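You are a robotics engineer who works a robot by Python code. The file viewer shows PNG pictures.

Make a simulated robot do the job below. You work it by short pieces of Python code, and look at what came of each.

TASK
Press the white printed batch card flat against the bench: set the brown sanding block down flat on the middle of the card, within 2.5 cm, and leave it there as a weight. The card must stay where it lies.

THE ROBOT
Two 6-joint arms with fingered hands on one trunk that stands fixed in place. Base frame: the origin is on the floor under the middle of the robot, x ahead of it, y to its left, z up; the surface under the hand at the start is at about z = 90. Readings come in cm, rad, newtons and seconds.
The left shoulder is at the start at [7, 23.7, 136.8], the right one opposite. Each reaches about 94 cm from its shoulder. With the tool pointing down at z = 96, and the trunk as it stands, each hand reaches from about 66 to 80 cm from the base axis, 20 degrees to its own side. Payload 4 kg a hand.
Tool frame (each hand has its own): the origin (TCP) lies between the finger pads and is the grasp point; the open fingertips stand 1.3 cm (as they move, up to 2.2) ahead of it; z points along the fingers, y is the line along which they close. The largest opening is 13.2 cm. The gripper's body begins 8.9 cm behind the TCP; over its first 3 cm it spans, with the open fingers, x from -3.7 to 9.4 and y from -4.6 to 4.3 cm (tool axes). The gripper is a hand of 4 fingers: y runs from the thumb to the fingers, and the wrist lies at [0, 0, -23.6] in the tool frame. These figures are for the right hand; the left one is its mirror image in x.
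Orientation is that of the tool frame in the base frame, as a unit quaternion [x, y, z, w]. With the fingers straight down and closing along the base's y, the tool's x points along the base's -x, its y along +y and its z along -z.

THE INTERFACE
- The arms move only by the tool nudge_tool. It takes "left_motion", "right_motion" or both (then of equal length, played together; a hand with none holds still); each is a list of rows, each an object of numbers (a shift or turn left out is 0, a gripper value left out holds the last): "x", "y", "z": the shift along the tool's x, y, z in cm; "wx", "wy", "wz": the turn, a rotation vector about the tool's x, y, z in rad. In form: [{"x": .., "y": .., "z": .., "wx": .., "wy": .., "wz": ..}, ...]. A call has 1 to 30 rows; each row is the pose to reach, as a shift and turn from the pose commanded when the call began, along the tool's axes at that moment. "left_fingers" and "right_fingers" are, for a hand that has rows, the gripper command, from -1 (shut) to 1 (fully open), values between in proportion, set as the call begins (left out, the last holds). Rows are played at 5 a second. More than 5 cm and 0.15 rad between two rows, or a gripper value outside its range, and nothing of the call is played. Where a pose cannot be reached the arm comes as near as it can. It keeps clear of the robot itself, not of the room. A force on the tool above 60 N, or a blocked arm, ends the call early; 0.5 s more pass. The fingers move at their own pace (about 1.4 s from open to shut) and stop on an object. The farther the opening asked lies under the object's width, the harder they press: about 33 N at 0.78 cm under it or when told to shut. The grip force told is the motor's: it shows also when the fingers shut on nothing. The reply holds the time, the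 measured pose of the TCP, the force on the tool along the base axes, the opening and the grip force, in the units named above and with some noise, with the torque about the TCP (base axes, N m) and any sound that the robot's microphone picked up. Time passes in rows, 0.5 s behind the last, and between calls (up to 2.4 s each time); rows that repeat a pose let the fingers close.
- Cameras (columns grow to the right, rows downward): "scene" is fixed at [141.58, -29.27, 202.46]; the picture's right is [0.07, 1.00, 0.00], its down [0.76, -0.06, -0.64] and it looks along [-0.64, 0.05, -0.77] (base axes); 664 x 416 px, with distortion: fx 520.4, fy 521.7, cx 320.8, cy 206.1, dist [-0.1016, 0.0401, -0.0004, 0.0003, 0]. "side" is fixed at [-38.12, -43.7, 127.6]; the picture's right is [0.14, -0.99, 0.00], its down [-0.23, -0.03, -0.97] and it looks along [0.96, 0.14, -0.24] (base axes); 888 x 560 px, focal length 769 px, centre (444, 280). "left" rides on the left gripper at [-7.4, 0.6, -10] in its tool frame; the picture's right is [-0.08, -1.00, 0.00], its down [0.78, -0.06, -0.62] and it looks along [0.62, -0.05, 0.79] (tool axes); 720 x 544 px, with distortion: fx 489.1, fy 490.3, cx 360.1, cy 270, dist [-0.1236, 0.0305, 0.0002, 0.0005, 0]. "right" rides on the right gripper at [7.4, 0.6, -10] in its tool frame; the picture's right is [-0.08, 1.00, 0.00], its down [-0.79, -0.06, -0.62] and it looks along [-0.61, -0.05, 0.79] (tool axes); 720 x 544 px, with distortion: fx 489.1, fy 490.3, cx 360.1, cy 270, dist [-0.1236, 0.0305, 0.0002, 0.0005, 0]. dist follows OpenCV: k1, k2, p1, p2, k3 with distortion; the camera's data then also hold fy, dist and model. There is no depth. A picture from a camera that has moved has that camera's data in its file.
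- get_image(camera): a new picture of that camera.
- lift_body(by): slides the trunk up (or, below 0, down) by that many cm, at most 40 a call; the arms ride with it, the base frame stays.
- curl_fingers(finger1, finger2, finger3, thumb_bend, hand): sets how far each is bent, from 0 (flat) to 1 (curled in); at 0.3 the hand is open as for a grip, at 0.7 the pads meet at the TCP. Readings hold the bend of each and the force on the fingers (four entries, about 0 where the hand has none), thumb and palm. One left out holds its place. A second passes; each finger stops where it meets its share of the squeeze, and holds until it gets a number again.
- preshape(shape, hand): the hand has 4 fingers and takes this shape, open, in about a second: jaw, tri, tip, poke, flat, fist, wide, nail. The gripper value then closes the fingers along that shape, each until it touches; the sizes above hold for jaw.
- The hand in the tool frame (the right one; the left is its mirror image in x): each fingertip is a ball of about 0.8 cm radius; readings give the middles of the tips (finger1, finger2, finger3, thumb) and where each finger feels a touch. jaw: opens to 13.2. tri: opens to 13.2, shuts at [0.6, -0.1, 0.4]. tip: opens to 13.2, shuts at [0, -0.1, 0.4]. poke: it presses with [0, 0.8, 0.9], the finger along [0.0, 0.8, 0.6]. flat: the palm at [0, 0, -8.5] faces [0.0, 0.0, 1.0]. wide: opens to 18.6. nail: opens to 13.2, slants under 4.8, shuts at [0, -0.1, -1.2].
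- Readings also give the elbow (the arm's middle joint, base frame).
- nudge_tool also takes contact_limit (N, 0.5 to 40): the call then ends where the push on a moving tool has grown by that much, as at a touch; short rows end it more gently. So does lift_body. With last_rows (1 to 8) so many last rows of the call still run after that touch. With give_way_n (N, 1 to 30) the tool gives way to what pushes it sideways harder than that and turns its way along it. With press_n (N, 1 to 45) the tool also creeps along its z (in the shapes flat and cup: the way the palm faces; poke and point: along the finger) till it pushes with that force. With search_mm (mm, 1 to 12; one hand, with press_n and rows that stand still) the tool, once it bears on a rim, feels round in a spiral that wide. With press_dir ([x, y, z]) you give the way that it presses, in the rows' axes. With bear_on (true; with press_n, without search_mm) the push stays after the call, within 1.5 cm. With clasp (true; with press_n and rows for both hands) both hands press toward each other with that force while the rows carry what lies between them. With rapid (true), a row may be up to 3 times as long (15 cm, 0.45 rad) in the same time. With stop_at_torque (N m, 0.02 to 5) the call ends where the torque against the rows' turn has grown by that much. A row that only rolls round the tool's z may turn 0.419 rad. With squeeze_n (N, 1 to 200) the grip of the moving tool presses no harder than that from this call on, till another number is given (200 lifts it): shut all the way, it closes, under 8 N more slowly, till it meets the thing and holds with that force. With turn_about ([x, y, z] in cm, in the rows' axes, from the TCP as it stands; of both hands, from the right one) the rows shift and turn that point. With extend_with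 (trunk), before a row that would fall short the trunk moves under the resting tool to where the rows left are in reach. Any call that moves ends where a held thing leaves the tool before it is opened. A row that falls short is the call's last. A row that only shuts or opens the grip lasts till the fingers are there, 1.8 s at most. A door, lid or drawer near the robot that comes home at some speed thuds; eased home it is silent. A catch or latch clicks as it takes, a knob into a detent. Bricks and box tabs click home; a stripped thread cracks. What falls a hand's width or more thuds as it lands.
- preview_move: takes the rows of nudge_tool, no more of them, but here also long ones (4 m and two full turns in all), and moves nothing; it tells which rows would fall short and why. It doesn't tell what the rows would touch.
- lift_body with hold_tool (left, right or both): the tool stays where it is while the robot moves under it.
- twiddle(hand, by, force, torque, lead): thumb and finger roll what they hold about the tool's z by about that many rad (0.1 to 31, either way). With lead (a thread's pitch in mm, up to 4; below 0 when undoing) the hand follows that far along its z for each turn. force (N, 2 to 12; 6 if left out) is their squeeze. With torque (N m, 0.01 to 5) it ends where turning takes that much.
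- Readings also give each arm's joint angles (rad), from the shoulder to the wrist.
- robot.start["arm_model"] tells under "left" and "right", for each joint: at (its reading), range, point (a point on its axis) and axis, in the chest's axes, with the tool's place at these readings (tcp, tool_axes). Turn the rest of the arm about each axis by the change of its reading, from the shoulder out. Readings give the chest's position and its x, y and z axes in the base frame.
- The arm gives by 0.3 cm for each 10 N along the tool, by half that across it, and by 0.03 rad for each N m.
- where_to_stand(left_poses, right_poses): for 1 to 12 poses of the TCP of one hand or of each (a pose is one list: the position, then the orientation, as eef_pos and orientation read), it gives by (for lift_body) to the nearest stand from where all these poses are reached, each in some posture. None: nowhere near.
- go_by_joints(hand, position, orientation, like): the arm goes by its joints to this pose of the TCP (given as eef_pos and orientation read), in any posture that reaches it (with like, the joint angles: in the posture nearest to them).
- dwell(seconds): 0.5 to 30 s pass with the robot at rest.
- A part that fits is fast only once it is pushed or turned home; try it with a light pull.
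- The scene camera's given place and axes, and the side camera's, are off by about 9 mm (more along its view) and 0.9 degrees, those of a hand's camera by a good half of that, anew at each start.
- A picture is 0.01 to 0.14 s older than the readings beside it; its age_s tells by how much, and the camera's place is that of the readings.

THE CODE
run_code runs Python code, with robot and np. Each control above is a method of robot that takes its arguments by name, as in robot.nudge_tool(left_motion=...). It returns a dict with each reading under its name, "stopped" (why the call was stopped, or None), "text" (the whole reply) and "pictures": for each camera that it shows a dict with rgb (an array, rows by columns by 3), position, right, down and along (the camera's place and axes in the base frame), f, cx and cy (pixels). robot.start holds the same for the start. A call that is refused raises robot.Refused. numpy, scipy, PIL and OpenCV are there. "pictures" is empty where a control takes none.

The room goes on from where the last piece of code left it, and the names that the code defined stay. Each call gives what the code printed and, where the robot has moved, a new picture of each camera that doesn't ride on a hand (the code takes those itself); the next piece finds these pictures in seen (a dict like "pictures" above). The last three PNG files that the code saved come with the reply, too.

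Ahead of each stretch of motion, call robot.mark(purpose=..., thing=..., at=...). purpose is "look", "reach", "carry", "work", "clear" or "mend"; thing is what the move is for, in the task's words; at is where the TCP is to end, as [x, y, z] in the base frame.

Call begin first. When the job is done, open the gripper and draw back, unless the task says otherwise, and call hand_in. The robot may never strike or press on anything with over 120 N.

Request:
begin()

```text
The code runs in /workdir/runs/start0.
t: 0.0
left_eef_pos: [69.87, 23.75, 96.02]
left_orientation: [0.0, 1.0, -0.001, 0.0]
left_contact_force: [0.4, 0.3, -0.4]
left_wrist_torque: [0.01, 0.0, 0.01]
left_width: 13.18
left_grip_force: 0.0
left_shape: jaw
left_bend: [0.3, 0.3, 0.3, 0.3]
left_finger forces: [0.0, 0.0, 0.0, 0.0, 0.0, 0.0]
left_fingertips: [[-2.22, 7.48, 0.44], [0.08, 7.44, 0.47], [2.25, 7.44, 0.52], [-0.04, -7.61, 0.4]]
left_joint angles: [0.845, 0.0, 0.0, 0.949, 0.0, -1.792, 1.571]
left_elbow: [35.95, 23.64, 115.22]
right_eef_pos: [46.61, -50.37, 115.61]
right_orientation: [0.0, 1.0, -0.001, 0.0]
right_contact_force: [0.4, 0.0, -0.5]
right_wrist_torque: [0.02, 0.01, 0.04]
right_width: 13.2
right_grip_force: 0.1
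right_shape: jaw
right_bend: [0.3, 0.3, 0.3, 0.3]
right_finger forces: [0.0, 0.0, 0.1, 0.1, 0.0, 0.1]
right_fingertips: [[2.33, 7.39, 0.43], [0.01, 7.37, 0.46], [-2.31, 7.38, 0.55], [0.03, -7.51, 0.45]]
right_joint angles: [-0.307, 2.065, 0.0, 1.827, -1.166, 1.152, 1.817]
right_elbow: [14.94, -55.43, 152.01]
trunk travel left (down, up): [-85.0, 9.0]
chest position: [0.16, 0.02, 136.71]
chest axes: [[1.0, 0.0, -0.0003], [0.0, 1.0, 0.0001], [0.0003, -0.0001, 1.0]]
at 0 s; pictures: scene, side
```

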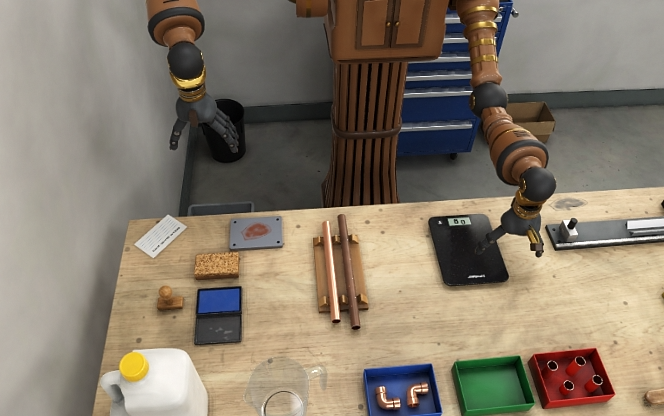

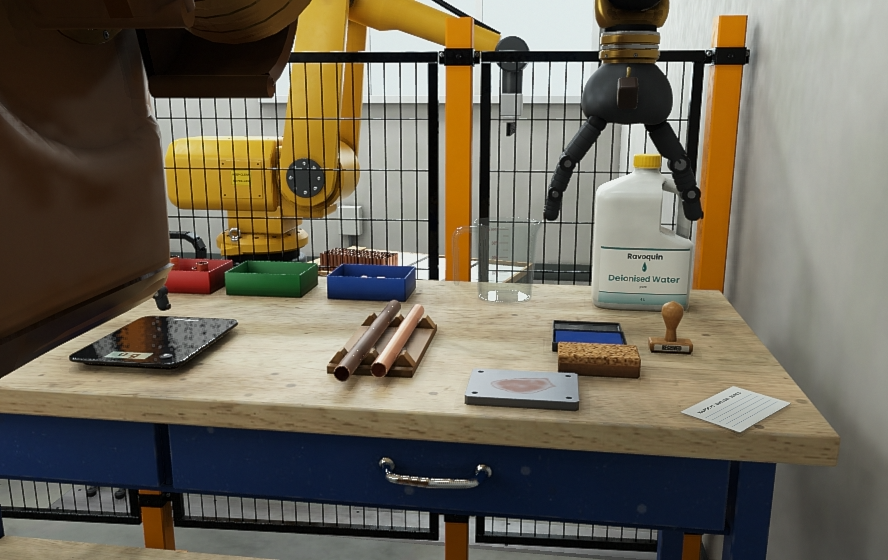

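```python
from PIL import Image
import cv2
print(robot.start.keys())
P={}
for c in ['scene','side','right']:
    r=robot.get_image(camera=c)
    P[c]=r['pictures'][c]
    print(c,{k:v for k,v in P[c].items() if k!='rgb'})
def crop(p,box,s,name):
    im=Image.fromarray(p['rgb']).crop(box)
    im=im.resize((im.width*s,im.height*s),Image.LANCZOS); im.save(name)
crop(P['scene'],(110,190,310,360),6,'a.png')
crop(P['side'],(520,290,860,470),4,'b.png')
Image.fromarray(P['right']['rgb']).save('c.png')
print(robot.start['arm_model'])
```

```text
dict_keys(['stopped', 'text', 't', 'left_eef_pos', 'left_orientation', 'left_contact_force', 'left_wrist_torque', 'left_width', 'left_grip_force', 'left_shape', 'left_bend', 'left_finger forces', 'left_fingertips', 'left_joint angles', 'left_elbow', 'right_eef_pos', 'right_orientation', 'right_contact_force', 'right_wrist_torque', 'right_width', 'right_grip_force', 'right_shape', 'right_bend', 'right_finger forces', 'right_fingertips', 'right_joint angles', 'right_elbow', 'trunk travel left (down, up)', 'chest position', 'chest axes', 'pictures', 'arm_model'])
scene {'position': array([141.58, -29.27, 202.46]), 'right': array([0.0748, 0.9972, 0.    ]), 'down': array([ 0.763 , -0.0572, -0.6439]), 'along': array([-0.6421,  0.0482, -0.7651]), 'f': 520.4, 'cx': 320.8, 'cy': 206.1, 'fy': 521.7, 'dist': array([-0.1016,  0.0401, -0.0004,  0.0003,  0.    ]), 'model': 'radial', 'age_s': 0.054}
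side {'position': array([-38.12, -43.7 , 127.6 ]), 'right': array([ 0.1414, -0.9899,  0.    ]), 'down': array([-0.2341, -0.0334, -0.9716]), 'along': array([ 0.9619,  0.1374, -0.2365]), 'f': 769.3, 'cx': 444.0, 'cy': 280.0, 'age_s': 0.026}
right {'position': array([ 39.13, -49.66, 125.53]), 'right': array([7.630e-02, 9.971e-01, 7.000e-04]), 'down': array([ 0.7851, -0.0605,  0.6164]), 'along': array([ 0.6147, -0.0465, -0.7875]), 'f': 489.1, 'cx': 360.1, 'cy': 270.0, 'fy': 490.3, 'dist': array([-0.1236,  0.0305,  0.0002,  0.0005,  0.    ]), 'model': 'radial', 'age_s': 0.044}
{'left': {'at': [0.84404, 0.00017, 0.0, 0.94859, 0.00017, -1.7928, 1.5708], 'range': [[-1.15192, 2.96706], [-0.40143, 2.56563], [0.0, 0.0], [0.03491, 2.51327], [-2.86234, 2.86234], [-2.00713, 2.00713], [-3.00197, 3.00197]], 'point': [[6.95, 16.39, 0.03], [6.95, 23.68, 0.03], [14.99, 23.68, -7.11], [35.82, 23.69, -21.44], [47.18, 23.69, -22.08], [69.83, 23.69, -16.96], [69.83, 23.69, -22.46]], 'axis': [[0.0, -1.0, 0.0001], [0.6641, 0.0, 0.7476], [0.0, 0.0, 0.0], [0.0001, -1.0, -0.0001], [-0.9754, -0.0001, -0.2205], [0.0001, -1.0, 0.0001], [-0.0002, 0.0001, 1.0]], 'slides': [False, False, False, False, False, False, False], 'tcp': [69.84, 23.69, -40.59], 'tool_axes': [[-1.0, -0.0001, -0.0002], [-0.0001, 1.0, -0.0001], [0.0002, -0.0001, -1.0]]}, 'right': {'at': [-0.30753, 2.06472, 0.0, 1.82666, -1.16501, 1.15139, 1.81689], 'range': [[-1.15192, 2.96706], [-0.40143, 2.56563], [0.0, 0.0], [0.03491, 2.51327], [-2.86234, 2.86234], [-2.00713, 2.00713], [-3.00197, 3.00197]], 'point': [[6.95, -16.37, 0.03], [6.95, -23.66, 0.03], [8.5, -33.13, 4.89], [15.07, -55.22, 15.28], [25.94, -55.45, 11.96], [46.52, -50.27, 2.51], [46.53, -50.27, -2.99]], 'axis': [[0.0, -1.0, 0.0001], [-0.9532, 0.0, 0.3024], [0.0, 0.0, 0.0],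 [0.2662, 0.4741, 0.8392], [0.8859, 0.2227, -0.4069], [-0.2439, 0.9698, -0.0002], [0.0005, -0.0001, -1.0]], 'slides': [False, False, False, False, False, False, False], 'tcp': [46.53, -50.28, -21.12], 'tool_axes': [[-1.0, -0.0003, -0.0005], [-0.0003, 1.0, -0.0001], [0.0005, -0.0001, -1.0]]}}
at 0 s; pictures: a.png, b.png, c.png
```

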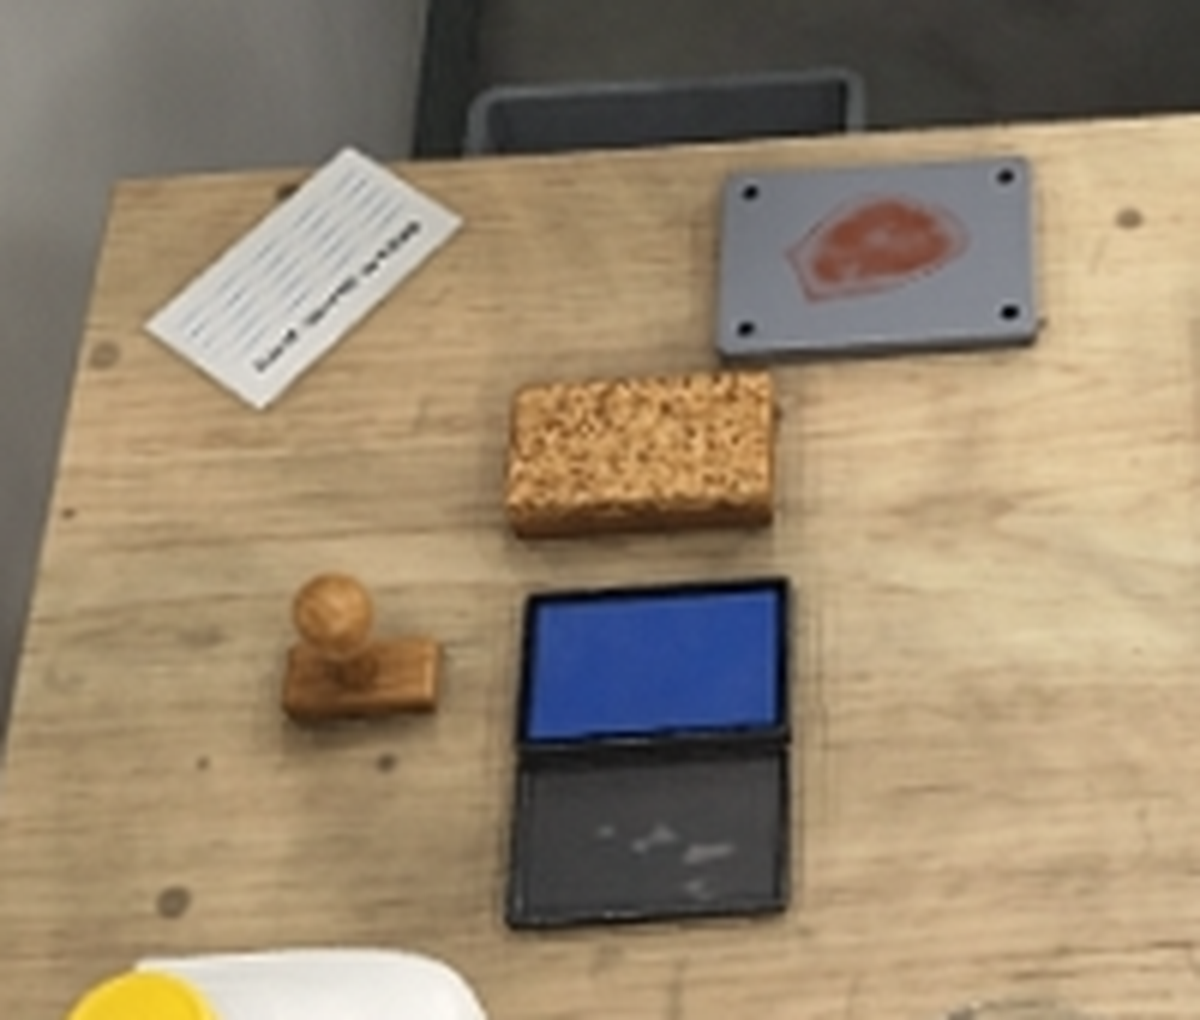

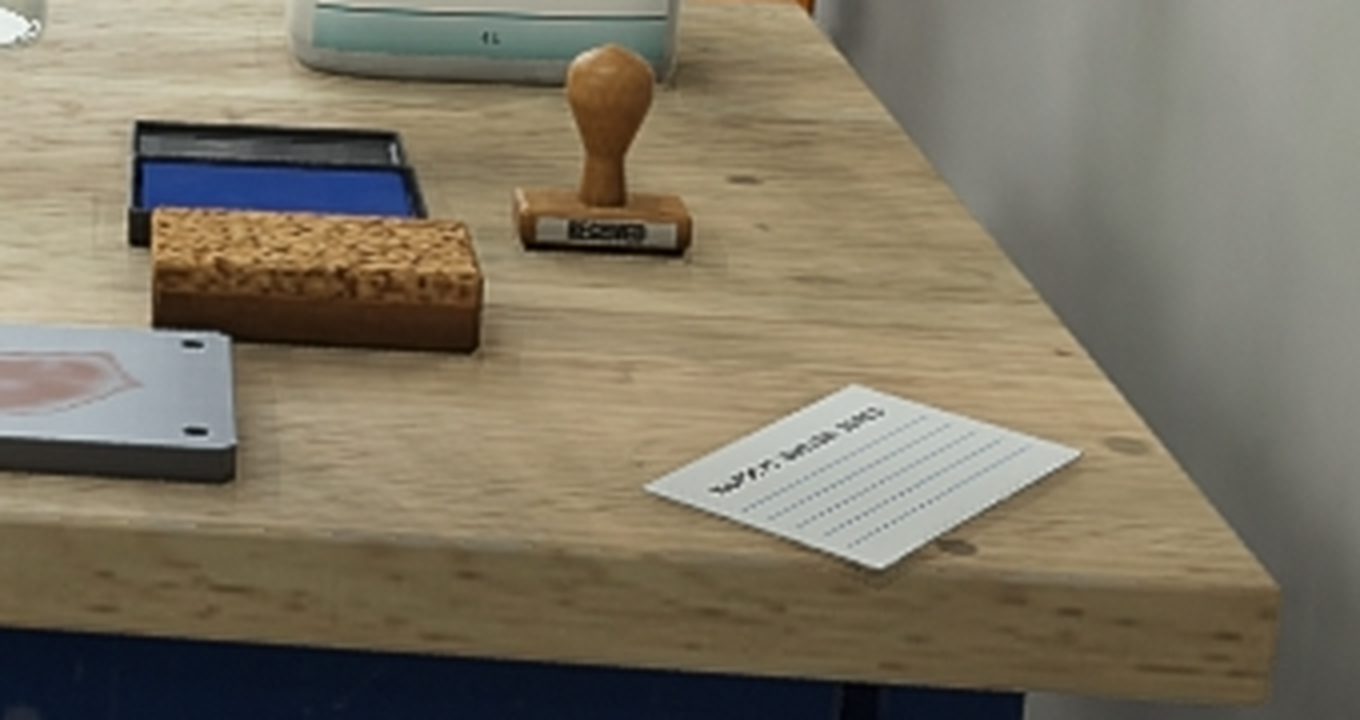

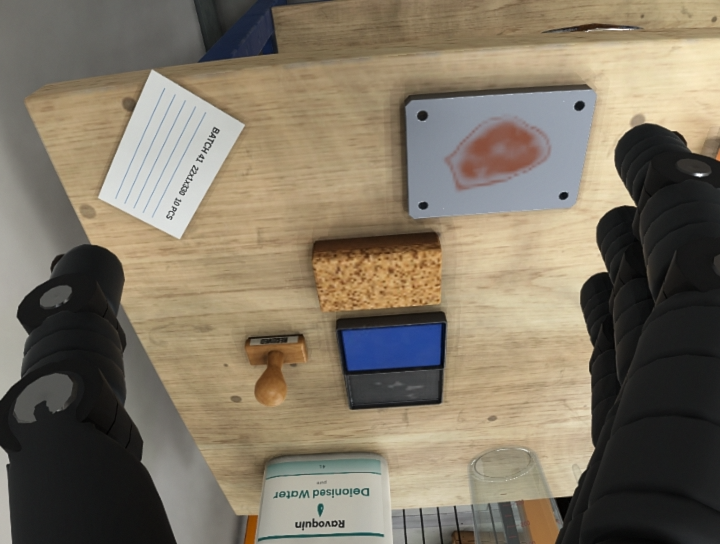

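```python
crop(P['right'],(70,50,290,260),5,'a.png')
crop(P['right'],(290,200,470,350),6,'b.png')
def ray(p,uv):
    K=np.array([[p['f'],0,p['cx']],[0,p.get('fy',p['f']),p['cy']],[0,0,1]])
    d=np.array(p.get('dist',np.zeros(5)),float)
    x=cv2.undistortPointsIter(np.array([[uv]],float),K,d,None,None,(3,100,1e-10))[0,0]
    v=x[0]*p['right']+x[1]*p['down']+p['along']
    return np.array(p['position']),v/np.linalg.norm(v)
def onz(p,uv,z):
    o,v=ray(p,uv); return o+v*(z-o[2])/v[2]
def tri(obs):
    A=np.zeros((3,3));b=np.zeros(3)
    for p,uv in obs:
        o,v=ray(p,uv);M=np.eye(3)-np.outer(v,v);A+=M;b+=M@o
    X=np.linalg.solve(A,b)
    return X,[round(float(np.linalg.norm(np.cross(X-ray(p,uv)[0],ray(p,uv)[1]))),2) for p,uv in obs]
def proj(p,X):
    d=np.array(X)-p['position'];x=d@p['right']/(d@p['along']);y=d@p['down']/(d@p['along'])
    k=np.array(p.get('dist',np.zeros(5)));r2=x*x+y*y
    s=1+k[0]*r2+k[1]*r2*r2
    xx=x*s+2*k[2]*x*y+k[3]*(r2+2*x*x);yy=y*s+k[2]*(r2+2*y*y)+2*k[3]*x*y
    return np.array([p['f']*xx+p['cx'],p.get('fy',p['f'])*yy+p['cy']])
sc=lambda u,v:(110+u/6-.5,190+v/6-.5)
sd=lambda u,v:(520+u/4-.5,290+v/4-.5)
pts={'A':(sc(350,146),sd(880,570),(152,69)),'B':(sc(462,219),sd(644,488),(244,125)),'C':(sc(260,409),sd(854,383),(179,238)),'D':(sc(145,327),sd(1083,453),(98,198)),
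'blk near y+':(sc(772,370),sd(152,262),(441,247)),'blk near y-':(sc(514,386),sd(483,275),(313,254)),'blk far y-':(sc(505,510),sd(468,221),(320,311)),'blk far y+':(sc(774,497),sd(154,209),(441,304)),
'hole1':(sc(750,192),sd(195,431),(422.5,115.5)),'hole2':(sc(745,329),sd(192,344),(423,205.5)),'knot':(sc(104,354),sd(1127,444),(87,211))}
np.set_printoptions(precision=2,suppress=True)
for k,(a,b,c) in pts.items():
    print(k,tri([(P['scene'],a),(P['side'],b),(P['right'],c)]),onz(P['scene'],a,90),onz(P['side'],b,90),onz(P['right'],c,90))
```

```text
A (array([ 47.11, -65.39,  90.09]), [0.2, 0.25, 0.26]) [ 46.82 -65.33  90.  ] [ 47.   -65.59  90.  ] [ 47.38 -65.34  90.  ]
B (array([ 51.94, -59.58,  90.21]), [0.17, 0.26, 0.28]) [ 51.57 -59.62  90.  ] [ 52.04 -59.82  90.  ] [ 52.26 -59.49  90.  ]
C (array([ 61.76, -67.7 ,  90.13]), [0.12, 0.28, 0.24]) [ 61.57 -67.66  90.  ] [ 61.93 -68.03  90.  ] [ 62.01 -67.6   90.  ]
D (array([ 56.99, -73.57,  90.09]), [0.21, 0.31, 0.31]) [ 56.72 -73.5   90.  ] [ 56.78 -73.8   90.  ] [ 57.34 -73.55  90.  ]
blk near y+ (array([ 62.93, -44.82,  92.69]), [0.08, 0.14, 0.07]) [ 61.05 -45.11  90.  ] [ 70.85 -45.05  90.  ] [ 64.82 -44.36  90.  ]
blk near y- (array([ 62.95, -55.75,  92.67]), [0.11, 0.28, 0.37]) [ 61.1  -56.48  90.  ] [ 71.11 -56.99  90.  ] [ 64.72 -55.85  90.  ]
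blk far y- (array([ 69.27, -55.84,  92.62]), [0.08, 0.29, 0.21]) [ 67.55 -56.38  90.  ] [ 77.37 -57.06  90.  ] [ 71.68 -56.1   90.  ]
blk far y+ (array([ 69.33, -44.71,  92.54]), [0.19, 0.33, 0.14]) [ 67.69 -44.87  90.  ] [ 77.14 -45.13  90.  ] [ 71.68 -44.18  90.  ]
hole1 (array([ 52.03, -46.21,  91.2 ]), [0.09, 0.16, 0.16]) [ 50.95 -46.39  90.  ] [ 54.67 -46.4   90.  ] [ 52.61 -45.98  90.  ]
hole2 (array([ 59.64, -46.21,  91.16]), [0.05, 0.15, 0.14]) [ 58.73 -46.38  90.  ] [ 62.49 -46.4   90.  ] [ 60.43 -45.97  90.  ]
knot (array([ 58.24, -75.25,  89.95]), [0.19, 0.3, 0.31]) [ 58.1  -75.14  90.  ] [ 57.74 -75.38  90.  ] [ 58.5 -75.1  90. ]
at 0 s; pictures: a.png, b.png
```

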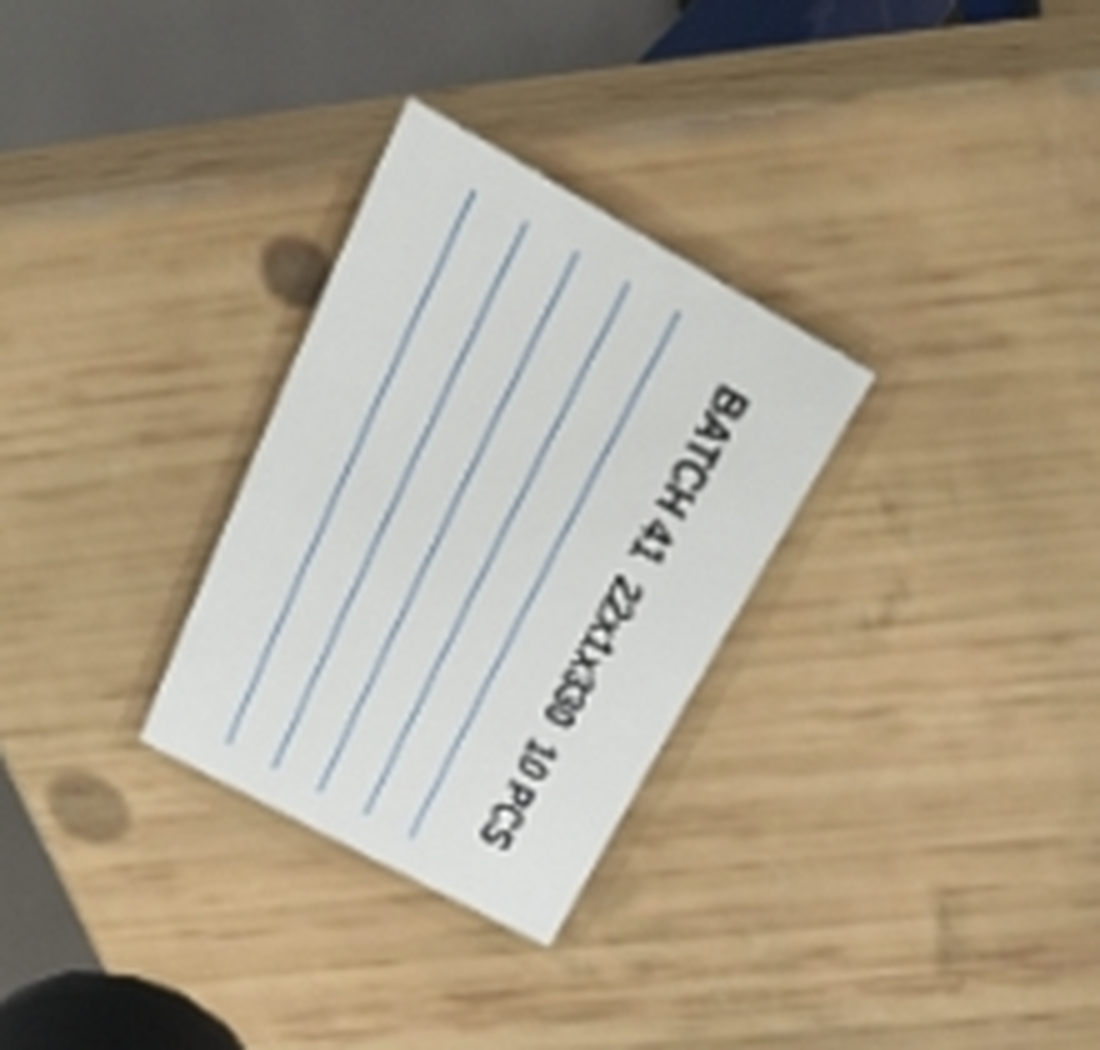

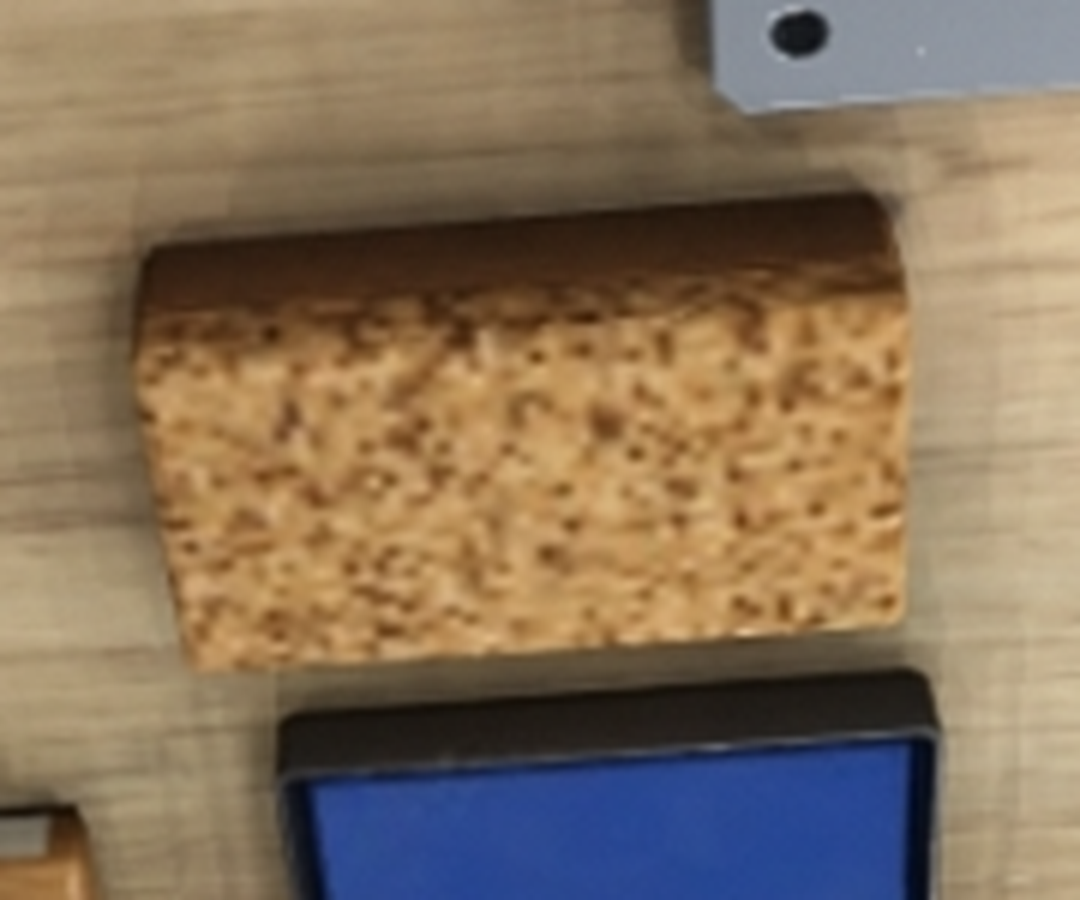

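```python
from scipy.spatial.transform import Rotation as Rot
rb=lambda u,v:(290+u/6-.5,200+v/6-.5)
R_=P['right']
print('pad near top y+',tri([(P['scene'],sc(789,577)),(R_,rb(940,728))]))
print('pad near top y-',tri([(P['scene'],sc(527,594)),(R_,rb(280,775))]))
print('pad bottom',onz(R_,rb(920,668),90.05),onz(R_,rb(285,716),90.05))
print('blk near bottom',onz(R_,rb(875,192),90.05),onz(R_,rb(152,245),90.05))
print('blk far bottom',onz(P['scene'],sc(516,540),90.05),onz(P['scene'],sc(770,524),90.05))
print('plate',onz(R_,rb(745,112),91.2),onz(R_,rb(712,88),91.2))
print('stamp top',tri([(P['scene'],sc(332,612)),(P['side'],sd(610,88)),(R_,(271,390))]))
print('bench corner',tri([(P['scene'],sc(113,180)),(P['side'],sd(1280,590)),(R_,(26,98))]))
def Rdown(yaw):  # yaw about base z from the start orientation
    return Rot.from_euler('z',yaw)*Rot.from_quat([0,1,0,0])
def row(p0,R0,p,R):
    d=R0.inv().apply(np.array(p)-p0); w=(R0.inv()*R).as_rotvec()
    return dict(zip(['x','y','z','wx','wy','wz'],map(float,np.r_[d,w])))
p0=np.array(robot.start['right_eef_pos']);R0=Rot.from_quat(robot.start['right_orientation'])
for y in (-90,90,0):
    rows=[row(p0,R0,[66.1,-50.3,101],Rdown(np.radians(y))),row(p0,R0,[66.1,-50.3,92.7],Rdown(np.radians(y))),row(p0,R0,[66.1,-50.3,99],Rdown(np.radians(y))),row(p0,R0,[54.45,-66.56,99],Rdown(np.radians(y+50.4))),row(p0,R0,[54.45,-66.56,92.7],Rdown(np.radians(y+50.4)))]
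    print(y,robot.preview_move(right_motion=rows)['text'])
```

```text
pad near top y+ (array([ 72.6 , -43.9 ,  91.45]), [0.06, 0.06])
pad near top y- (array([ 72.75, -54.66,  91.53]), [0.11, 0.11])
pad bottom [ 72.56 -43.98  90.05] [ 72.82 -54.53  90.05]
blk near bottom [ 63.09 -44.9   90.05] [ 63.22 -55.48  90.05]
blk far bottom [ 69.13 -55.78  90.05] [ 69.07 -45.    90.05]
plate [ 60.86 -46.87  91.2 ] [ 60.44 -47.31  91.2 ]
stamp top (array([ 75.93, -61.42,  96.  ]), [0.09, 0.34, 0.39])
bench corner (array([ 48.07, -76.47,  89.71]), [0.2, 0.26, 0.33])
-90 right hand would fall short: row 1, 2, 3, 4, 5 (row 1: joint 2 at its end (1 is at the shoulder); short by 7.5 cm and 0.489 rad; another posture of the arm reaches the last pose; with extend_with the robot looks for a place from which the rows are in reach)
right fingertips at the last pose, as now bent (base frame): [[57.4, -59.3, 92.2], [59.1, -60.7, 92.2], [60.9, -62.2, 92.2], [49.6, -72.2, 92.2]]
90 right hand would fall short: row 1, 2, 3, 4, 5 (row 1: joint 2 at its end (1 is at the shoulder); short by 7.4 cm and 0.489 rad; another posture of the arm reaches the last pose; with extend_with the robot looks for a place from which the rows are in reach)
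right fingertips at the last pose, as now bent (base frame): [[51.5, -73.6, 92.1], [49.7, -72.1, 92.1], [47.9, -70.7, 92.1], [59.2, -60.6, 92.3]]
0 right hand would fall short: row 1, 2, 3, 4, 5 (row 1: joint 2 at its end (1 is at the shoulder); short by 7.4 cm and 0.0 rad; another posture of the arm reaches the last pose; with extend_with the robot looks for a place from which the rows are in reach)
right fingertips at the last pose, as now bent (base frame): [[47.3, -63.5, 92.1], [48.7, -61.7, 92.2], [50.2, -59.9, 92.2], [60.2, -71.2, 92.2]]
at 0 s; pictures: scene, side
```

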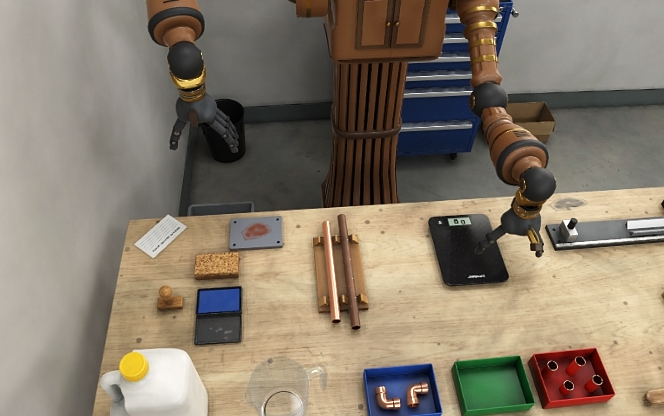

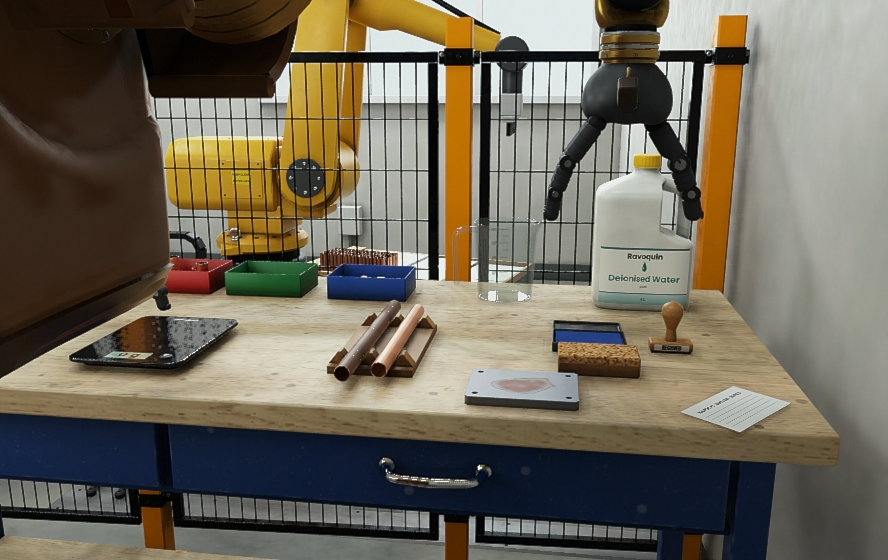

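```python
from scipy.optimize import least_squares
M=robot.start['arm_model']['right']
at=np.array(M['at']);rng=np.array(M['range']);PT=np.array(M['point']);AX=np.array(M['axis'])
chest=np.array(robot.start['chest position'])
TA=np.array(M['tool_axes']).T
def fk(q,dz=0,full=False):
    R=np.eye(3);t=np.zeros(3);pts=[]
    for i in range(7):
        pts.append(R@PT[i]+t+chest+[0,0,dz])
        if i==2: continue
        Ri=Rot.from_rotvec(AX[i]/np.linalg.norm(AX[i])*(q[i]-at[i])).as_matrix()
        t=R@(PT[i]-Ri@PT[i])+t;R=R@Ri
    p=R@np.array(M['tcp'])+t+chest+[0,0,dz]
    if full: return p,R@TA,np.array(pts)
    return p,R@TA
idx=[0,1,3,4,5,6]
def ik(p,R,q0,dz=0,lim=True):
    Rm=R.as_matrix()
    def f(x):
        q=np.zeros(7);q[idx]=x;a,b=fk(q,dz)
        return np.r_[a-p,30*Rot.from_matrix(b@Rm.T).as_rotvec()]
    x0=np.array(q0)[idx]
    if lim: s=least_squares(f,np.clip(x0,rng[idx,0]+1e-4,rng[idx,1]-1e-4),bounds=(rng[idx,0],rng[idx,1]),max_nfev=60)
    else: s=least_squares(f,x0,max_nfev=60)
    q=np.zeros(7);q[idx]=s.x
    return q,np.linalg.norm(s.fun)
def allik(p,R,dz=0,n=30):
    out=[];g=np.random.default_rng(0)
    for k in range(n):
        q,e=ik(np.array(p),R,g.uniform(rng[:,0],rng[:,1]),dz)
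        if e<0.05 and not any(np.abs(q-o).max()<0.05 for o in out): out.append(q)
    return out
q0=np.array(robot.start['right_joint angles'])
print(fk(q0))
for nm,p,y in [('blk',[66.1,-50.3,92.7],-90),('card',[54.45,-66.56,92.7],-39.6)]:
    for q in allik(p,Rdown(np.radians(y))):
        print(nm,q,fk(q,full=True)[2][3])
for dz in (0,-5,-10,-15,-20,-25,-30):
    q=q0
    print('dz',dz)
    for p in ([66.1,-50.3,101],[66.1,-50.3,92.7],[54.45,-66.56,98],[54.45,-66.56,92.7]):
        q,e=ik(np.array(p),Rdown(0),q,dz,lim=False); print('  ',p,q,round(e,2),fk(q,dz,True)[2][3])
```

```text
(array([ 46.69, -50.27, 115.61]), array([[-1., -0.,  0.],
       [-0.,  1., -0.],
       [-0., -0., -1.]]))
blk [ 0.86  0.43  0.    0.7   0.27 -1.61 -0.32] [ 33.92 -38.59 117.97]
card [ 0.66  0.76  0.    0.78 -2.56  1.6   1.75] [ 25.43 -48.36 118.09]
card [ 0.66  0.76  0.    0.78  0.58 -1.6  -1.39] [ 25.45 -48.35 118.1 ]
dz 0
   [66.1, -50.3, 101] [-1.29  2.68  0.    0.89 -0.15  0.93  1.21] 0.0 [ 38.82 -39.64 142.49]
   [66.1, -50.3, 92.7] [-1.53  2.71  0.    0.7  -0.02  0.91  1.15] 0.0 [ 39.79 -38.59 134.97]
   [54.45, -66.56, 98] [-1.28  2.33  0.    0.91 -0.27  0.89  0.96] 0.0 [ 31.71 -49.57 140.89]
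   [54.45, -66.56, 92.7] [-1.47  2.38  0.    0.79 -0.09  0.86  0.87] 0.0 [ 33.25 -48.36 136.24]
dz -5
   [66.1, -50.3, 101] [-1.18  2.67  0.    0.95 -0.21  0.98  1.25] 0.0 [ 37.76 -40.04 141.02]
   [66.1, -50.3, 92.7] [-1.38  2.69  0.    0.83 -0.1   0.91  1.19] 0.0 [ 39.37 -39.27 134.79]
   [54.45, -66.56, 98] [-1.12  2.3   0.    0.98 -0.42  0.94  1.03] 0.0 [ 29.9  -50.43 139.34]
   [54.45, -66.56, 92.7] [-1.29  2.34  0.    0.9  -0.26  0.88  0.95] 0.0 [ 31.81 -49.51 135.66]
dz -10
   [66.1, -50.3, 101] [-1.08  2.66  0.    0.98 -0.25  1.05  1.27] 0.0 [ 36.6  -40.23 138.96]
   [66.1, -50.3, 92.7] [-1.25  2.67  0.    0.92 -0.17  0.95  1.23] 0.0 [ 38.48 -39.79 133.76]
   [54.45, -66.56, 98] [-0.98  2.27  0.    1.02 -0.52  1.02  1.09] 0.0 [ 28.09 -50.97 137.1 ]
   [54.45, -66.56, 92.7] [-1.13  2.3   0.    0.98 -0.41  0.94  1.03] 0.0 [ 30.01 -50.38 134.16]
dz -15
   [66.1, -50.3, 101] [-1.    2.66  0.    0.97 -0.28  1.13  1.28] 0.0 [ 35.49 -40.22 136.38]
   [66.1, -50.3, 92.7] [-1.14  2.66  0.    0.96 -0.23  1.    1.25] 0.0 [ 37.37 -40.13 132.08]
   [54.45, -66.56, 98] [-0.86  2.27  0.    1.04 -0.59  1.11  1.12] 0.0 [ 26.56 -51.16 134.35]
   [54.45, -66.56, 92.7] [-0.99  2.28  0.    1.02 -0.52  1.02  1.09] 0.0 [ 28.2  -50.95 131.95]
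dz -20
   [66.1, -50.3, 101] [-0.93  2.67  0.    0.94 -0.29  1.23  1.28] 0.0 [ 34.55 -39.99 133.3 ]
   [66.1, -50.3, 92.7] [-1.05  2.66  0.    0.98 -0.26  1.08  1.27] 0.0 [ 36.21 -40.25 129.84]
   [54.45, -66.56, 98] [-0.77  2.27  0.    1.03 -0.63  1.21  1.13] 0.0 [ 25.44 -50.99 131.26]
   [54.45, -66.56, 92.7] [-0.87  2.27  0.    1.04 -0.59  1.11  1.12] 0.0 [ 26.64 -51.16 129.22]
dz -25
   [66.1, -50.3, 101] [-0.88  2.68  0.    0.88 -0.29  1.34  1.28] 0.0 [ 33.92 -39.56 129.7 ]
   [66.1, -50.3, 92.7] [-0.97  2.66  0.    0.97 -0.29  1.16  1.28] 0.0 [ 35.14 -40.16 127.09]
   [54.45, -66.56, 98] [-0.7   2.3   0.    0.98 -0.63  1.31  1.13] 0.0 [ 24.82 -50.46 127.92]
   [54.45, -66.56, 92.7] [-0.77  2.27  0.    1.03 -0.63  1.21  1.13] 0.0 [ 25.49 -51.01 126.15]
dz -30
   [66.1, -50.3, 101] [-0.86  2.7   0.    0.78 -0.28  1.46  1.26] 0.0 [ 33.74 -38.95 125.48]
   [66.1, -50.3, 92.7] [-0.91  2.67  0.    0.93 -0.29  1.26  1.28] 0.0 [ 34.3  -39.86 123.84]
   [54.45, -66.56, 98] [-0.66  2.33  0.    0.91 -0.62  1.42  1.11] 0.0 [ 24.74 -49.61 124.32]
   [54.45, -66.56, 92.7] [-0.7   2.29  0.    0.99 -0.63  1.31  1.13] 0.0 [ 24.84 -50.5  122.83]
at 0 s; pictures: none, as the robot has not moved
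```

```python
for yaw in (-90,90,0):
  for q in allik([66.1,-50.3,101],Rdown(np.radians(yaw))):
    print('yaw',yaw,q)
    for s in np.linspace(0,1,9):
        p,R,pts=fk(q0+(q-q0)*s,full=True)
        print('    tcp',p,'z',R[:,2],'yaw %.0f'%(np.degrees(np.arctan2(R[1,1],R[0,1]))-90),'wrist',pts[5],'elbow',pts[3])
print('lean')
for lean in (10,15,20,25):
  for az in (180,225,270):
    d=np.array([np.cos(np.radians(az)),np.sin(np.radians(az)),0])
    Rl=Rot.from_rotvec(np.cross([0,0,1],d)*np.radians(lean))
    q,e=ik(np.array([66.1,-50.3,92.7]),Rl*Rdown(0),q0,0,lim=False);print(lean,az,q,round(e,2))
# wall foot
for uv in [(181,214),(186,160),(190,130),(193,115)]:
    print(onz(P['scene'],uv,0),onz(P['scene'],uv,10))
crop(P['scene'],(60,0,330,260),4,'a.png')
```

```text
yaw -90 [ 0.89  0.46  0.    0.89  0.29 -1.82 -0.29]
    tcp [ 46.69 -50.27 115.61] z [ 0. -0. -1.] yaw 0 wrist [ 46.68 -50.24 139.24] elbow [ 15.22 -55.2  152.  ]
    tcp [ 58.17 -49.43 121.92] z [ 0.53  0.29 -0.79] yaw 5 wrist [ 45.59 -56.37 140.68] elbow [ 11.82 -57.95 146.51]
    tcp [ 65.97 -55.35 132.51] z [ 0.91  0.27 -0.32] yaw 8 wrist [ 44.49 -61.69 140.04] elbow [ 10.26 -59.33 140.07]
    tcp [ 67.64 -67.09 140.19] z [ 0.99 -0.06  0.11] yaw 0 wrist [ 44.21 -65.59 137.52] elbow [ 10.75 -59.28 133.4 ]
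    tcp [ 65.04 -79.63 139.2 ] z [ 0.83 -0.51  0.23] yaw -19 wrist [ 45.47 -67.57 133.72] elbow [ 13.22 -57.81 127.27]
    tcp [ 62.3  -86.45 129.07] z [ 0.58 -0.81 -0.02] yaw -56 wrist [ 48.6  -67.2  129.57] elbow [ 17.38 -54.97 122.33]
    tcp [ 62.32 -83.08 114.88] z [ 0.37 -0.8  -0.47] yaw -97 wrist [ 53.52 -64.22 126.08] elbow [ 22.69 -50.88 119.14]
    tcp [ 64.6  -69.53 103.88] z [ 0.21 -0.47 -0.86] yaw -105 wrist [ 59.67 -58.55 124.22] elbow [ 28.48 -45.7  118.  ]
    tcp [ 66.1 -50.3 101. ] z [-0.  0. -1.] yaw -90 wrist [ 66.11 -50.31 124.63] elbow [ 34.01 -39.64 118.99]
yaw -90 [ 0.89  0.46  0.    0.89 -2.85  1.82  2.85]
    tcp [ 46.69 -50.27 115.61] z [ 0. -0. -1.] yaw 0 wrist [ 46.68 -50.24 139.24] elbow [ 15.22 -55.2  152.  ]
    tcp [ 49.07 -57.6  117.33] z [ 0.15 -0.05 -0.99] yaw -13 wrist [ 45.59 -56.37 140.67] elbow [ 11.83 -57.95 146.51]
    tcp [ 50.18 -64.04 117.22] z [ 0.24 -0.1  -0.97] yaw -27 wrist [ 44.49 -61.67 140.03] elbow [ 10.27 -59.33 140.07]
    tcp [ 50.87 -68.69 115.05] z [ 0.28 -0.13 -0.95] yaw -41 wrist [ 44.22 -65.58 137.51] elbow [ 10.75 -59.28 133.41]
    tcp [ 52.02 -70.76 111.24] z [ 0.28 -0.14 -0.95] yaw -55 wrist [ 45.47 -67.55 133.72] elbow [ 13.22 -57.81 127.27]
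    tcp [ 54.25 -69.78 106.77] z [ 0.24 -0.11 -0.96] yaw -67 wrist [ 48.6  -67.18 129.56] elbow [ 17.37 -54.97 122.33]
    tcp [ 57.67 -65.71 102.87] z [ 0.18 -0.06 -0.98] yaw -78 wrist [ 53.52 -64.2  126.08] elbow [ 22.68 -50.88 119.13]
    tcp [ 61.87 -58.97 100.69] z [ 0.09 -0.02 -1.  ] yaw -85 wrist [ 59.66 -58.54 124.22] elbow [ 28.47 -45.71 117.99]
    tcp [ 66.1 -50.3 101. ] z [-0.  0. -1.] yaw -90 wrist [ 66.1  -50.31 124.63] elbow [ 33.99 -39.65 118.97]
yaw 90 [ 0.89  0.46  0.    0.89 -2.85  1.82 -0.29]
    tcp [ 46.69 -50.27 115.61] z [ 0. -0. -1.] yaw 0 wrist [ 46.68 -50.24 139.24] elbow [ 15.22 -55.2  152.  ]
    tcp [ 49.07 -57.59 117.33] z [ 0.15 -0.05 -0.99] yaw 10 wrist [ 45.59 -56.36 140.67] elbow [ 11.83 -57.95 146.51]
    tcp [ 50.18 -64.03 117.21] z [ 0.24 -0.1  -0.97] yaw 17 wrist [ 44.49 -61.66 140.02] elbow [ 10.27 -59.33 140.07]
    tcp [ 50.87 -68.67 115.04] z [ 0.28 -0.13 -0.95] yaw 25 wrist [ 44.22 -65.55 137.5 ] elbow [ 10.75 -59.28 133.41]
    tcp [ 52.03 -70.74 111.24] z [ 0.28 -0.14 -0.95] yaw 33 wrist [ 45.47 -67.53 133.71] elbow [ 13.21 -57.81 127.27]
    tcp [ 54.26 -69.76 106.77] z [ 0.24 -0.11 -0.96] yaw 44 wrist [ 48.6  -67.15 129.56] elbow [ 17.36 -54.97 122.33]
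    tcp [ 57.67 -65.7  102.87] z [ 0.18 -0.06 -0.98] yaw 57 wrist [ 53.51 -64.18 126.08] elbow [ 22.66 -50.88 119.12]
    tcp [ 61.87 -58.96 100.7 ] z [ 0.09 -0.02 -1.  ] yaw 72 wrist [ 59.65 -58.51 124.22] elbow [ 28.45 -45.71 117.97]
    tcp [ 66.1 -50.3 101. ] z [ 0. -0. -1.] yaw -270 wrist [ 66.09 -50.29 124.63] elbow [ 33.97 -39.65 118.95]
yaw 90 [ 0.89  0.46  0.    0.89  0.29 -1.82  2.85]
    tcp [ 46.69 -50.27 115.61] z [ 0. -0. -1.] yaw 0 wrist [ 46.68 -50.24 139.24] elbow [ 15.22 -55.2  152.  ]
    tcp [ 58.17 -49.42 121.91] z [ 0.53  0.29 -0.79] yaw -16 wrist [ 45.59 -56.37 140.67] elbow [ 11.83 -57.95 146.5 ]
    tcp [ 65.97 -55.32 132.5 ] z [ 0.91  0.27 -0.32] yaw -25 wrist [ 44.49 -61.67 140.03] elbow [ 10.27 -59.33 140.07]
    tcp [ 67.65 -67.04 140.19] z [ 0.99 -0.06  0.11] yaw -225 wrist [ 44.22 -65.57 137.5 ] elbow [ 10.75 -59.28 133.4 ]
    tcp [ 65.05 -79.58 139.2 ] z [ 0.83 -0.51  0.23] yaw -225 wrist [ 45.47 -67.54 133.71] elbow [ 13.22 -57.81 127.26]
    tcp [ 62.32 -86.41 129.08] z [ 0.58 -0.81 -0.02] yaw -234 wrist [ 48.6  -67.17 129.56] elbow [ 17.37 -54.97 122.33]
    tcp [ 62.34 -83.05 114.9 ] z [ 0.37 -0.8  -0.47] yaw -249 wrist [ 53.52 -64.19 126.08] elbow [ 22.68 -50.88 119.13]
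    tcp [ 64.61 -69.52 103.89] z [ 0.21 -0.47 -0.86] yaw -264 wrist [ 59.66 -58.53 124.22] elbow [ 28.46 -45.7  117.98]
    tcp [ 66.1 -50.3 101. ] z [ 0. -0. -1.] yaw -270 wrist [ 66.1  -50.29 124.63] elbow [ 33.99 -39.64 118.96]
yaw 0 [ 0.89  0.46  0.    0.89  0.29 -1.82 -1.86]
    tcp [ 46.69 -50.27 115.61] z [ 0. -0. -1.] yaw 0 wrist [ 46.68 -50.24 139.24] elbow [ 15.22 -55.2  152.  ]
    tcp [ 58.17 -49.43 121.92] z [ 0.53  0.29 -0.79] yaw 15 wrist [ 45.59 -56.37 140.68] elbow [ 11.82 -57.95 146.5 ]
    tcp [ 65.97 -55.35 132.51] z [ 0.91  0.27 -0.32] yaw 16 wrist [ 44.49 -61.68 140.03] elbow [ 10.26 -59.33 140.06]
    tcp [ 67.65 -67.08 140.19] z [ 0.99 -0.06  0.11] yaw -4 wrist [ 44.22 -65.59 137.51] elbow [ 10.75 -59.28 133.4 ]
    tcp [ 65.04 -79.62 139.2 ] z [ 0.83 -0.51  0.23] yaw -32 wrist [ 45.47 -67.56 133.72] elbow [ 13.22 -57.81 127.26]
    tcp [ 62.3  -86.44 129.06] z [ 0.58 -0.81 -0.02] yaw -54 wrist [ 48.6  -67.19 129.56] elbow [ 17.38 -54.97 122.33]
    tcp [ 62.32 -83.07 114.88] z [ 0.37 -0.8  -0.47] yaw -58 wrist [ 53.52 -64.21 126.08] elbow [ 22.69 -50.87 119.13]
    tcp [ 64.6  -69.53 103.88] z [ 0.21 -0.47 -0.86] yaw -35 wrist [ 59.67 -58.53 124.21] elbow [ 28.48 -45.69 117.99]
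    tcp [ 66.1 -50.3 101. ] z [-0. -0. -1.] yaw 0 wrist [ 66.12 -50.3  124.63] elbow [ 34.01 -39.63 118.98]
yaw 0 [ 0.89  0.46  0.    0.89 -2.85  1.82  1.28]
    tcp [ 46.69 -50.27 115.61] z [ 0. -0. -1.] yaw 0 wrist [ 46.68 -50.24 139.24] elbow [ 15.22 -55.2  152.  ]
    tcp [ 49.07 -57.6  117.33] z [ 0.15 -0.05 -0.99] yaw -2 wrist [ 45.59 -56.37 140.67] elbow [ 11.83 -57.95 146.51]
    tcp [ 50.18 -64.04 117.21] z [ 0.24 -0.1  -0.97] yaw -5 wrist [ 44.49 -61.67 140.02] elbow [ 10.27 -59.33 140.07]
    tcp [ 50.87 -68.69 115.04] z [ 0.28 -0.13 -0.95] yaw -9 wrist [ 44.22 -65.57 137.5 ] elbow [ 10.75 -59.28 133.4 ]
    tcp [ 52.03 -70.76 111.24] z [ 0.28 -0.14 -0.95] yaw -11 wrist [ 45.47 -67.54 133.71] elbow [ 13.22 -57.81 127.27]
    tcp [ 54.25 -69.77 106.76] z [ 0.24 -0.11 -0.96] yaw -12 wrist [ 48.6  -67.17 129.56] elbow [ 17.37 -54.97 122.33]
    tcp [ 57.67 -65.71 102.87] z [ 0.18 -0.06 -0.98] yaw -11 wrist [ 53.52 -64.19 126.08] elbow [ 22.68 -50.88 119.13]
    tcp [ 61.87 -58.97 100.69] z [ 0.09 -0.02 -1.  ] yaw -7 wrist [ 59.67 -58.52 124.22] elbow [ 28.47 -45.7  117.98]
    tcp [ 66.1 -50.3 101. ] z [-0. -0. -1.] yaw 0 wrist [ 66.1  -50.29 124.63] elbow [ 33.99 -39.64 118.96]
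lean
10 180 [-1.39  2.65  0.    1.   -0.    0.58  1.09] 0.0
10 225 [-1.48  2.64  0.    0.82  0.17  0.79  0.95] 0.0
10 270 [-1.67  2.67  0.    0.44  0.22  1.13  1.  ] 0.0
15 180 [-1.35  2.63  0.    1.1   0.05  0.43  1.01] 0.0
15 225 [-1.47  2.61  0.    0.85  0.29  0.76  0.83] 0.0
15 270 [-1.82  2.66  0.    0.18  0.36  1.31  0.98] 0.36
20 180 [-1.32  2.6   0.    1.19  0.18  0.3   0.86] 0.0
20 225 [-1.46  2.57  0.    0.88  0.42  0.75  0.7 ] 0.0
20 270 [-1.83  2.64  0.    0.18  0.44  1.34  0.93] 1.24
25 180 [-1.3   2.57  0.    1.26 -2.63 -0.19  3.64] 0.0
25 225 [-1.47  2.54  0.    0.89  0.56  0.76  0.57] 0.0
25 270 [-1.84  2.61  0.    0.18  0.52  1.38  0.9 ] 2.17
[-28.42 -87.42   0.  ] [-20.02 -84.55  10.  ]
[-67.1  -88.48   0.  ] [-56.79 -85.56  10.  ]
[-91.95 -88.52   0.  ] [-80.42 -85.59  10.  ]
[-105.43  -87.95    0.  ] [-93.23 -85.05  10.  ]
at 0 s; pictures: a.png
```

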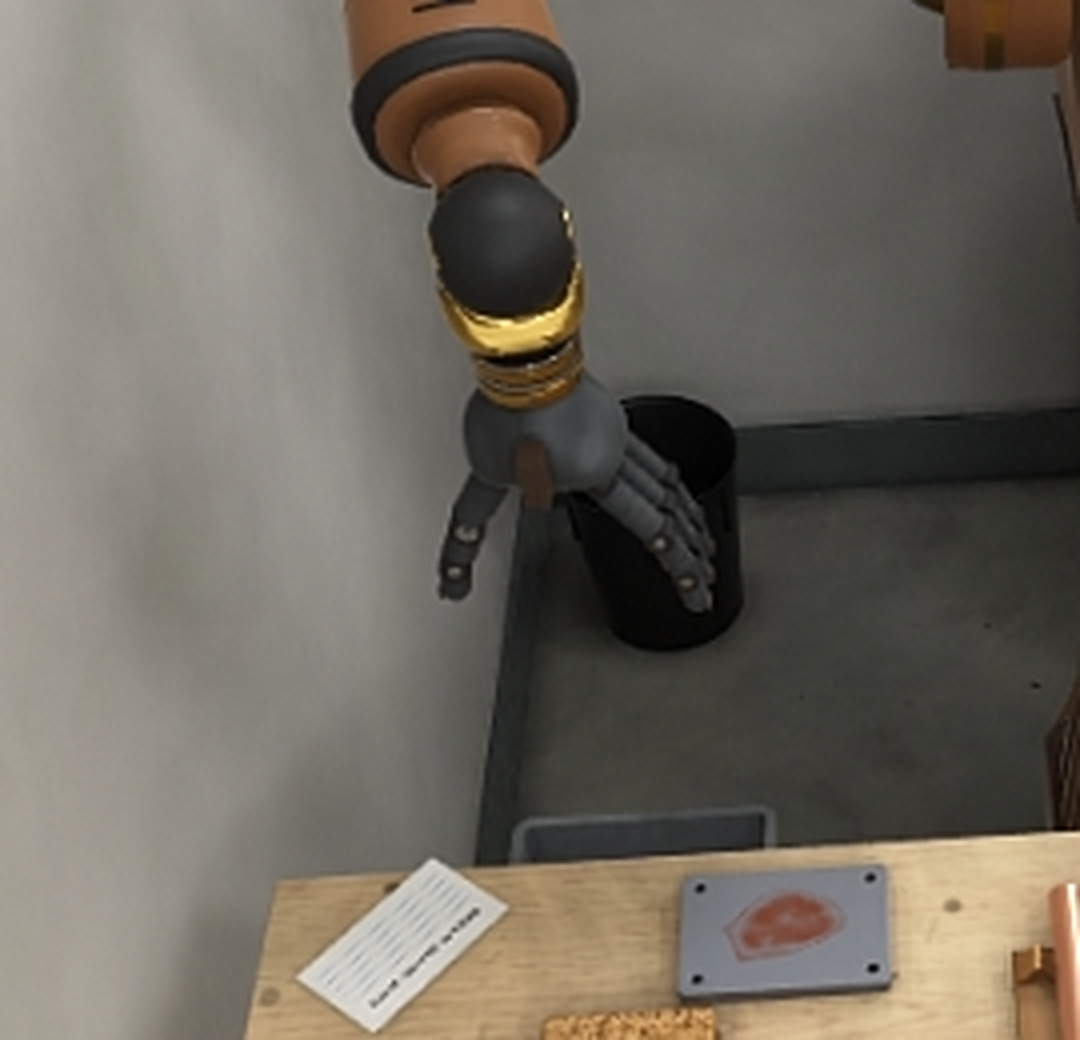

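```python
qb=np.array([0.89,0.46,0,0.89,-2.85,1.82,2.85])
for lean in (-4,-3,-2,0,2,3,4):
    Rg=Rot.from_euler('x',lean,degrees=True)*Rdown(np.radians(-90))
    print('lean',lean,'tool z',Rg.apply([0,0,1]))
    for p,R in (([65.5,-51.5,103],Rg),([66.1,-50.3,92.7],Rg),([54.45,-66.56,92.7],Rot.from_euler('z',50.4,degrees=True)*Rg)):
        q,e=ik(np.array(p),R,qb,0,lim=False);print('   ',p,np.round(q,3).tolist(),round(e,2))
```

```text
lean -4 tool z [ 0.   -0.07 -1.  ]
    [65.5, -51.5, 103] [0.875, 0.472, 0.0, 0.973, -2.9, 1.87, 2.847] 0.0
    [66.1, -50.3, 92.7] [0.832, 0.411, 0.0, 0.767, -2.935, 1.619, 2.845] 0.0
    [54.45, -66.56, 92.7] [0.555, 0.788, 0.0, 0.918, -2.511, 1.558, 1.816] 0.0
lean -3 tool z [ 0.   -0.05 -1.  ]
    [65.5, -51.5, 103] [0.881, 0.477, 0.0, 0.961, -2.882, 1.87, 2.845] 0.0
    [66.1, -50.3, 92.7] [0.839, 0.416, 0.0, 0.752, -2.918, 1.618, 2.839] 0.0
    [54.45, -66.56, 92.7] [0.579, 0.781, 0.0, 0.887, -2.522, 1.569, 1.8] 0.0
lean -2 tool z [ 0.   -0.03 -1.  ]
    [65.5, -51.5, 103] [0.886, 0.483, 0.0, 0.948, -2.864, 1.869, 2.843] 0.0
    [66.1, -50.3, 92.7] [0.847, 0.421, 0.0, 0.737, -2.9, 1.616, 2.832] 0.0
    [54.45, -66.56, 92.7] [0.604, 0.775, 0.0, 0.855, -2.535, 1.579, 1.784] 0.0
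lean 0 tool z [ 0.  0. -1.]
    [65.5, -51.5, 103] [0.898, 0.492, 0.0, 0.922, -2.829, 1.867, 2.838] 0.0
    [66.1, -50.3, 92.7] [0.863, 0.43, 0.0, 0.703, -2.867, 1.612, 2.817] 0.0
    [54.45, -66.56, 92.7] [0.656, 0.761, 0.0, 0.784, -2.563, 1.596, 1.752] 0.0
lean 2 tool z [ 0.    0.03 -1.  ]
    [65.5, -51.5, 103] [0.911, 0.502, 0.0, 0.893, -2.795, 1.864, 2.832] 0.0
    [66.1, -50.3, 92.7] [0.881, 0.439, 0.0, 0.665, -2.835, 1.606, 2.801] 0.0
    [54.45, -66.56, 92.7] [0.714, 0.748, 0.0, 0.704, -2.597, 1.607, 1.717] 0.0
lean 3 tool z [ 0.    0.05 -1.  ]
    [65.5, -51.5, 103] [0.917, 0.506, 0.0, 0.878, -2.779, 1.863, 2.829] 0.0
    [66.1, -50.3, 92.7] [0.891, 0.444, 0.0, 0.644, -2.819, 1.602, 2.792] 0.0
    [54.45, -66.56, 92.7] [0.746, 0.741, 0.0, 0.658, -2.617, 1.61, 1.699] 0.0
lean 4 tool z [ 0.    0.07 -1.  ]
    [65.5, -51.5, 103] [0.924, 0.51, 0.0, 0.863, -2.763, 1.861, 2.825] 0.0
    [66.1, -50.3, 92.7] [0.902, 0.448, 0.0, 0.622, -2.804, 1.599, 2.783] 0.0
    [54.45, -66.56, 92.7] [0.782, 0.734, 0.0, 0.608, -2.639, 1.61, 1.68] 0.0
at 0 s; pictures: none, as the robot has not moved
```

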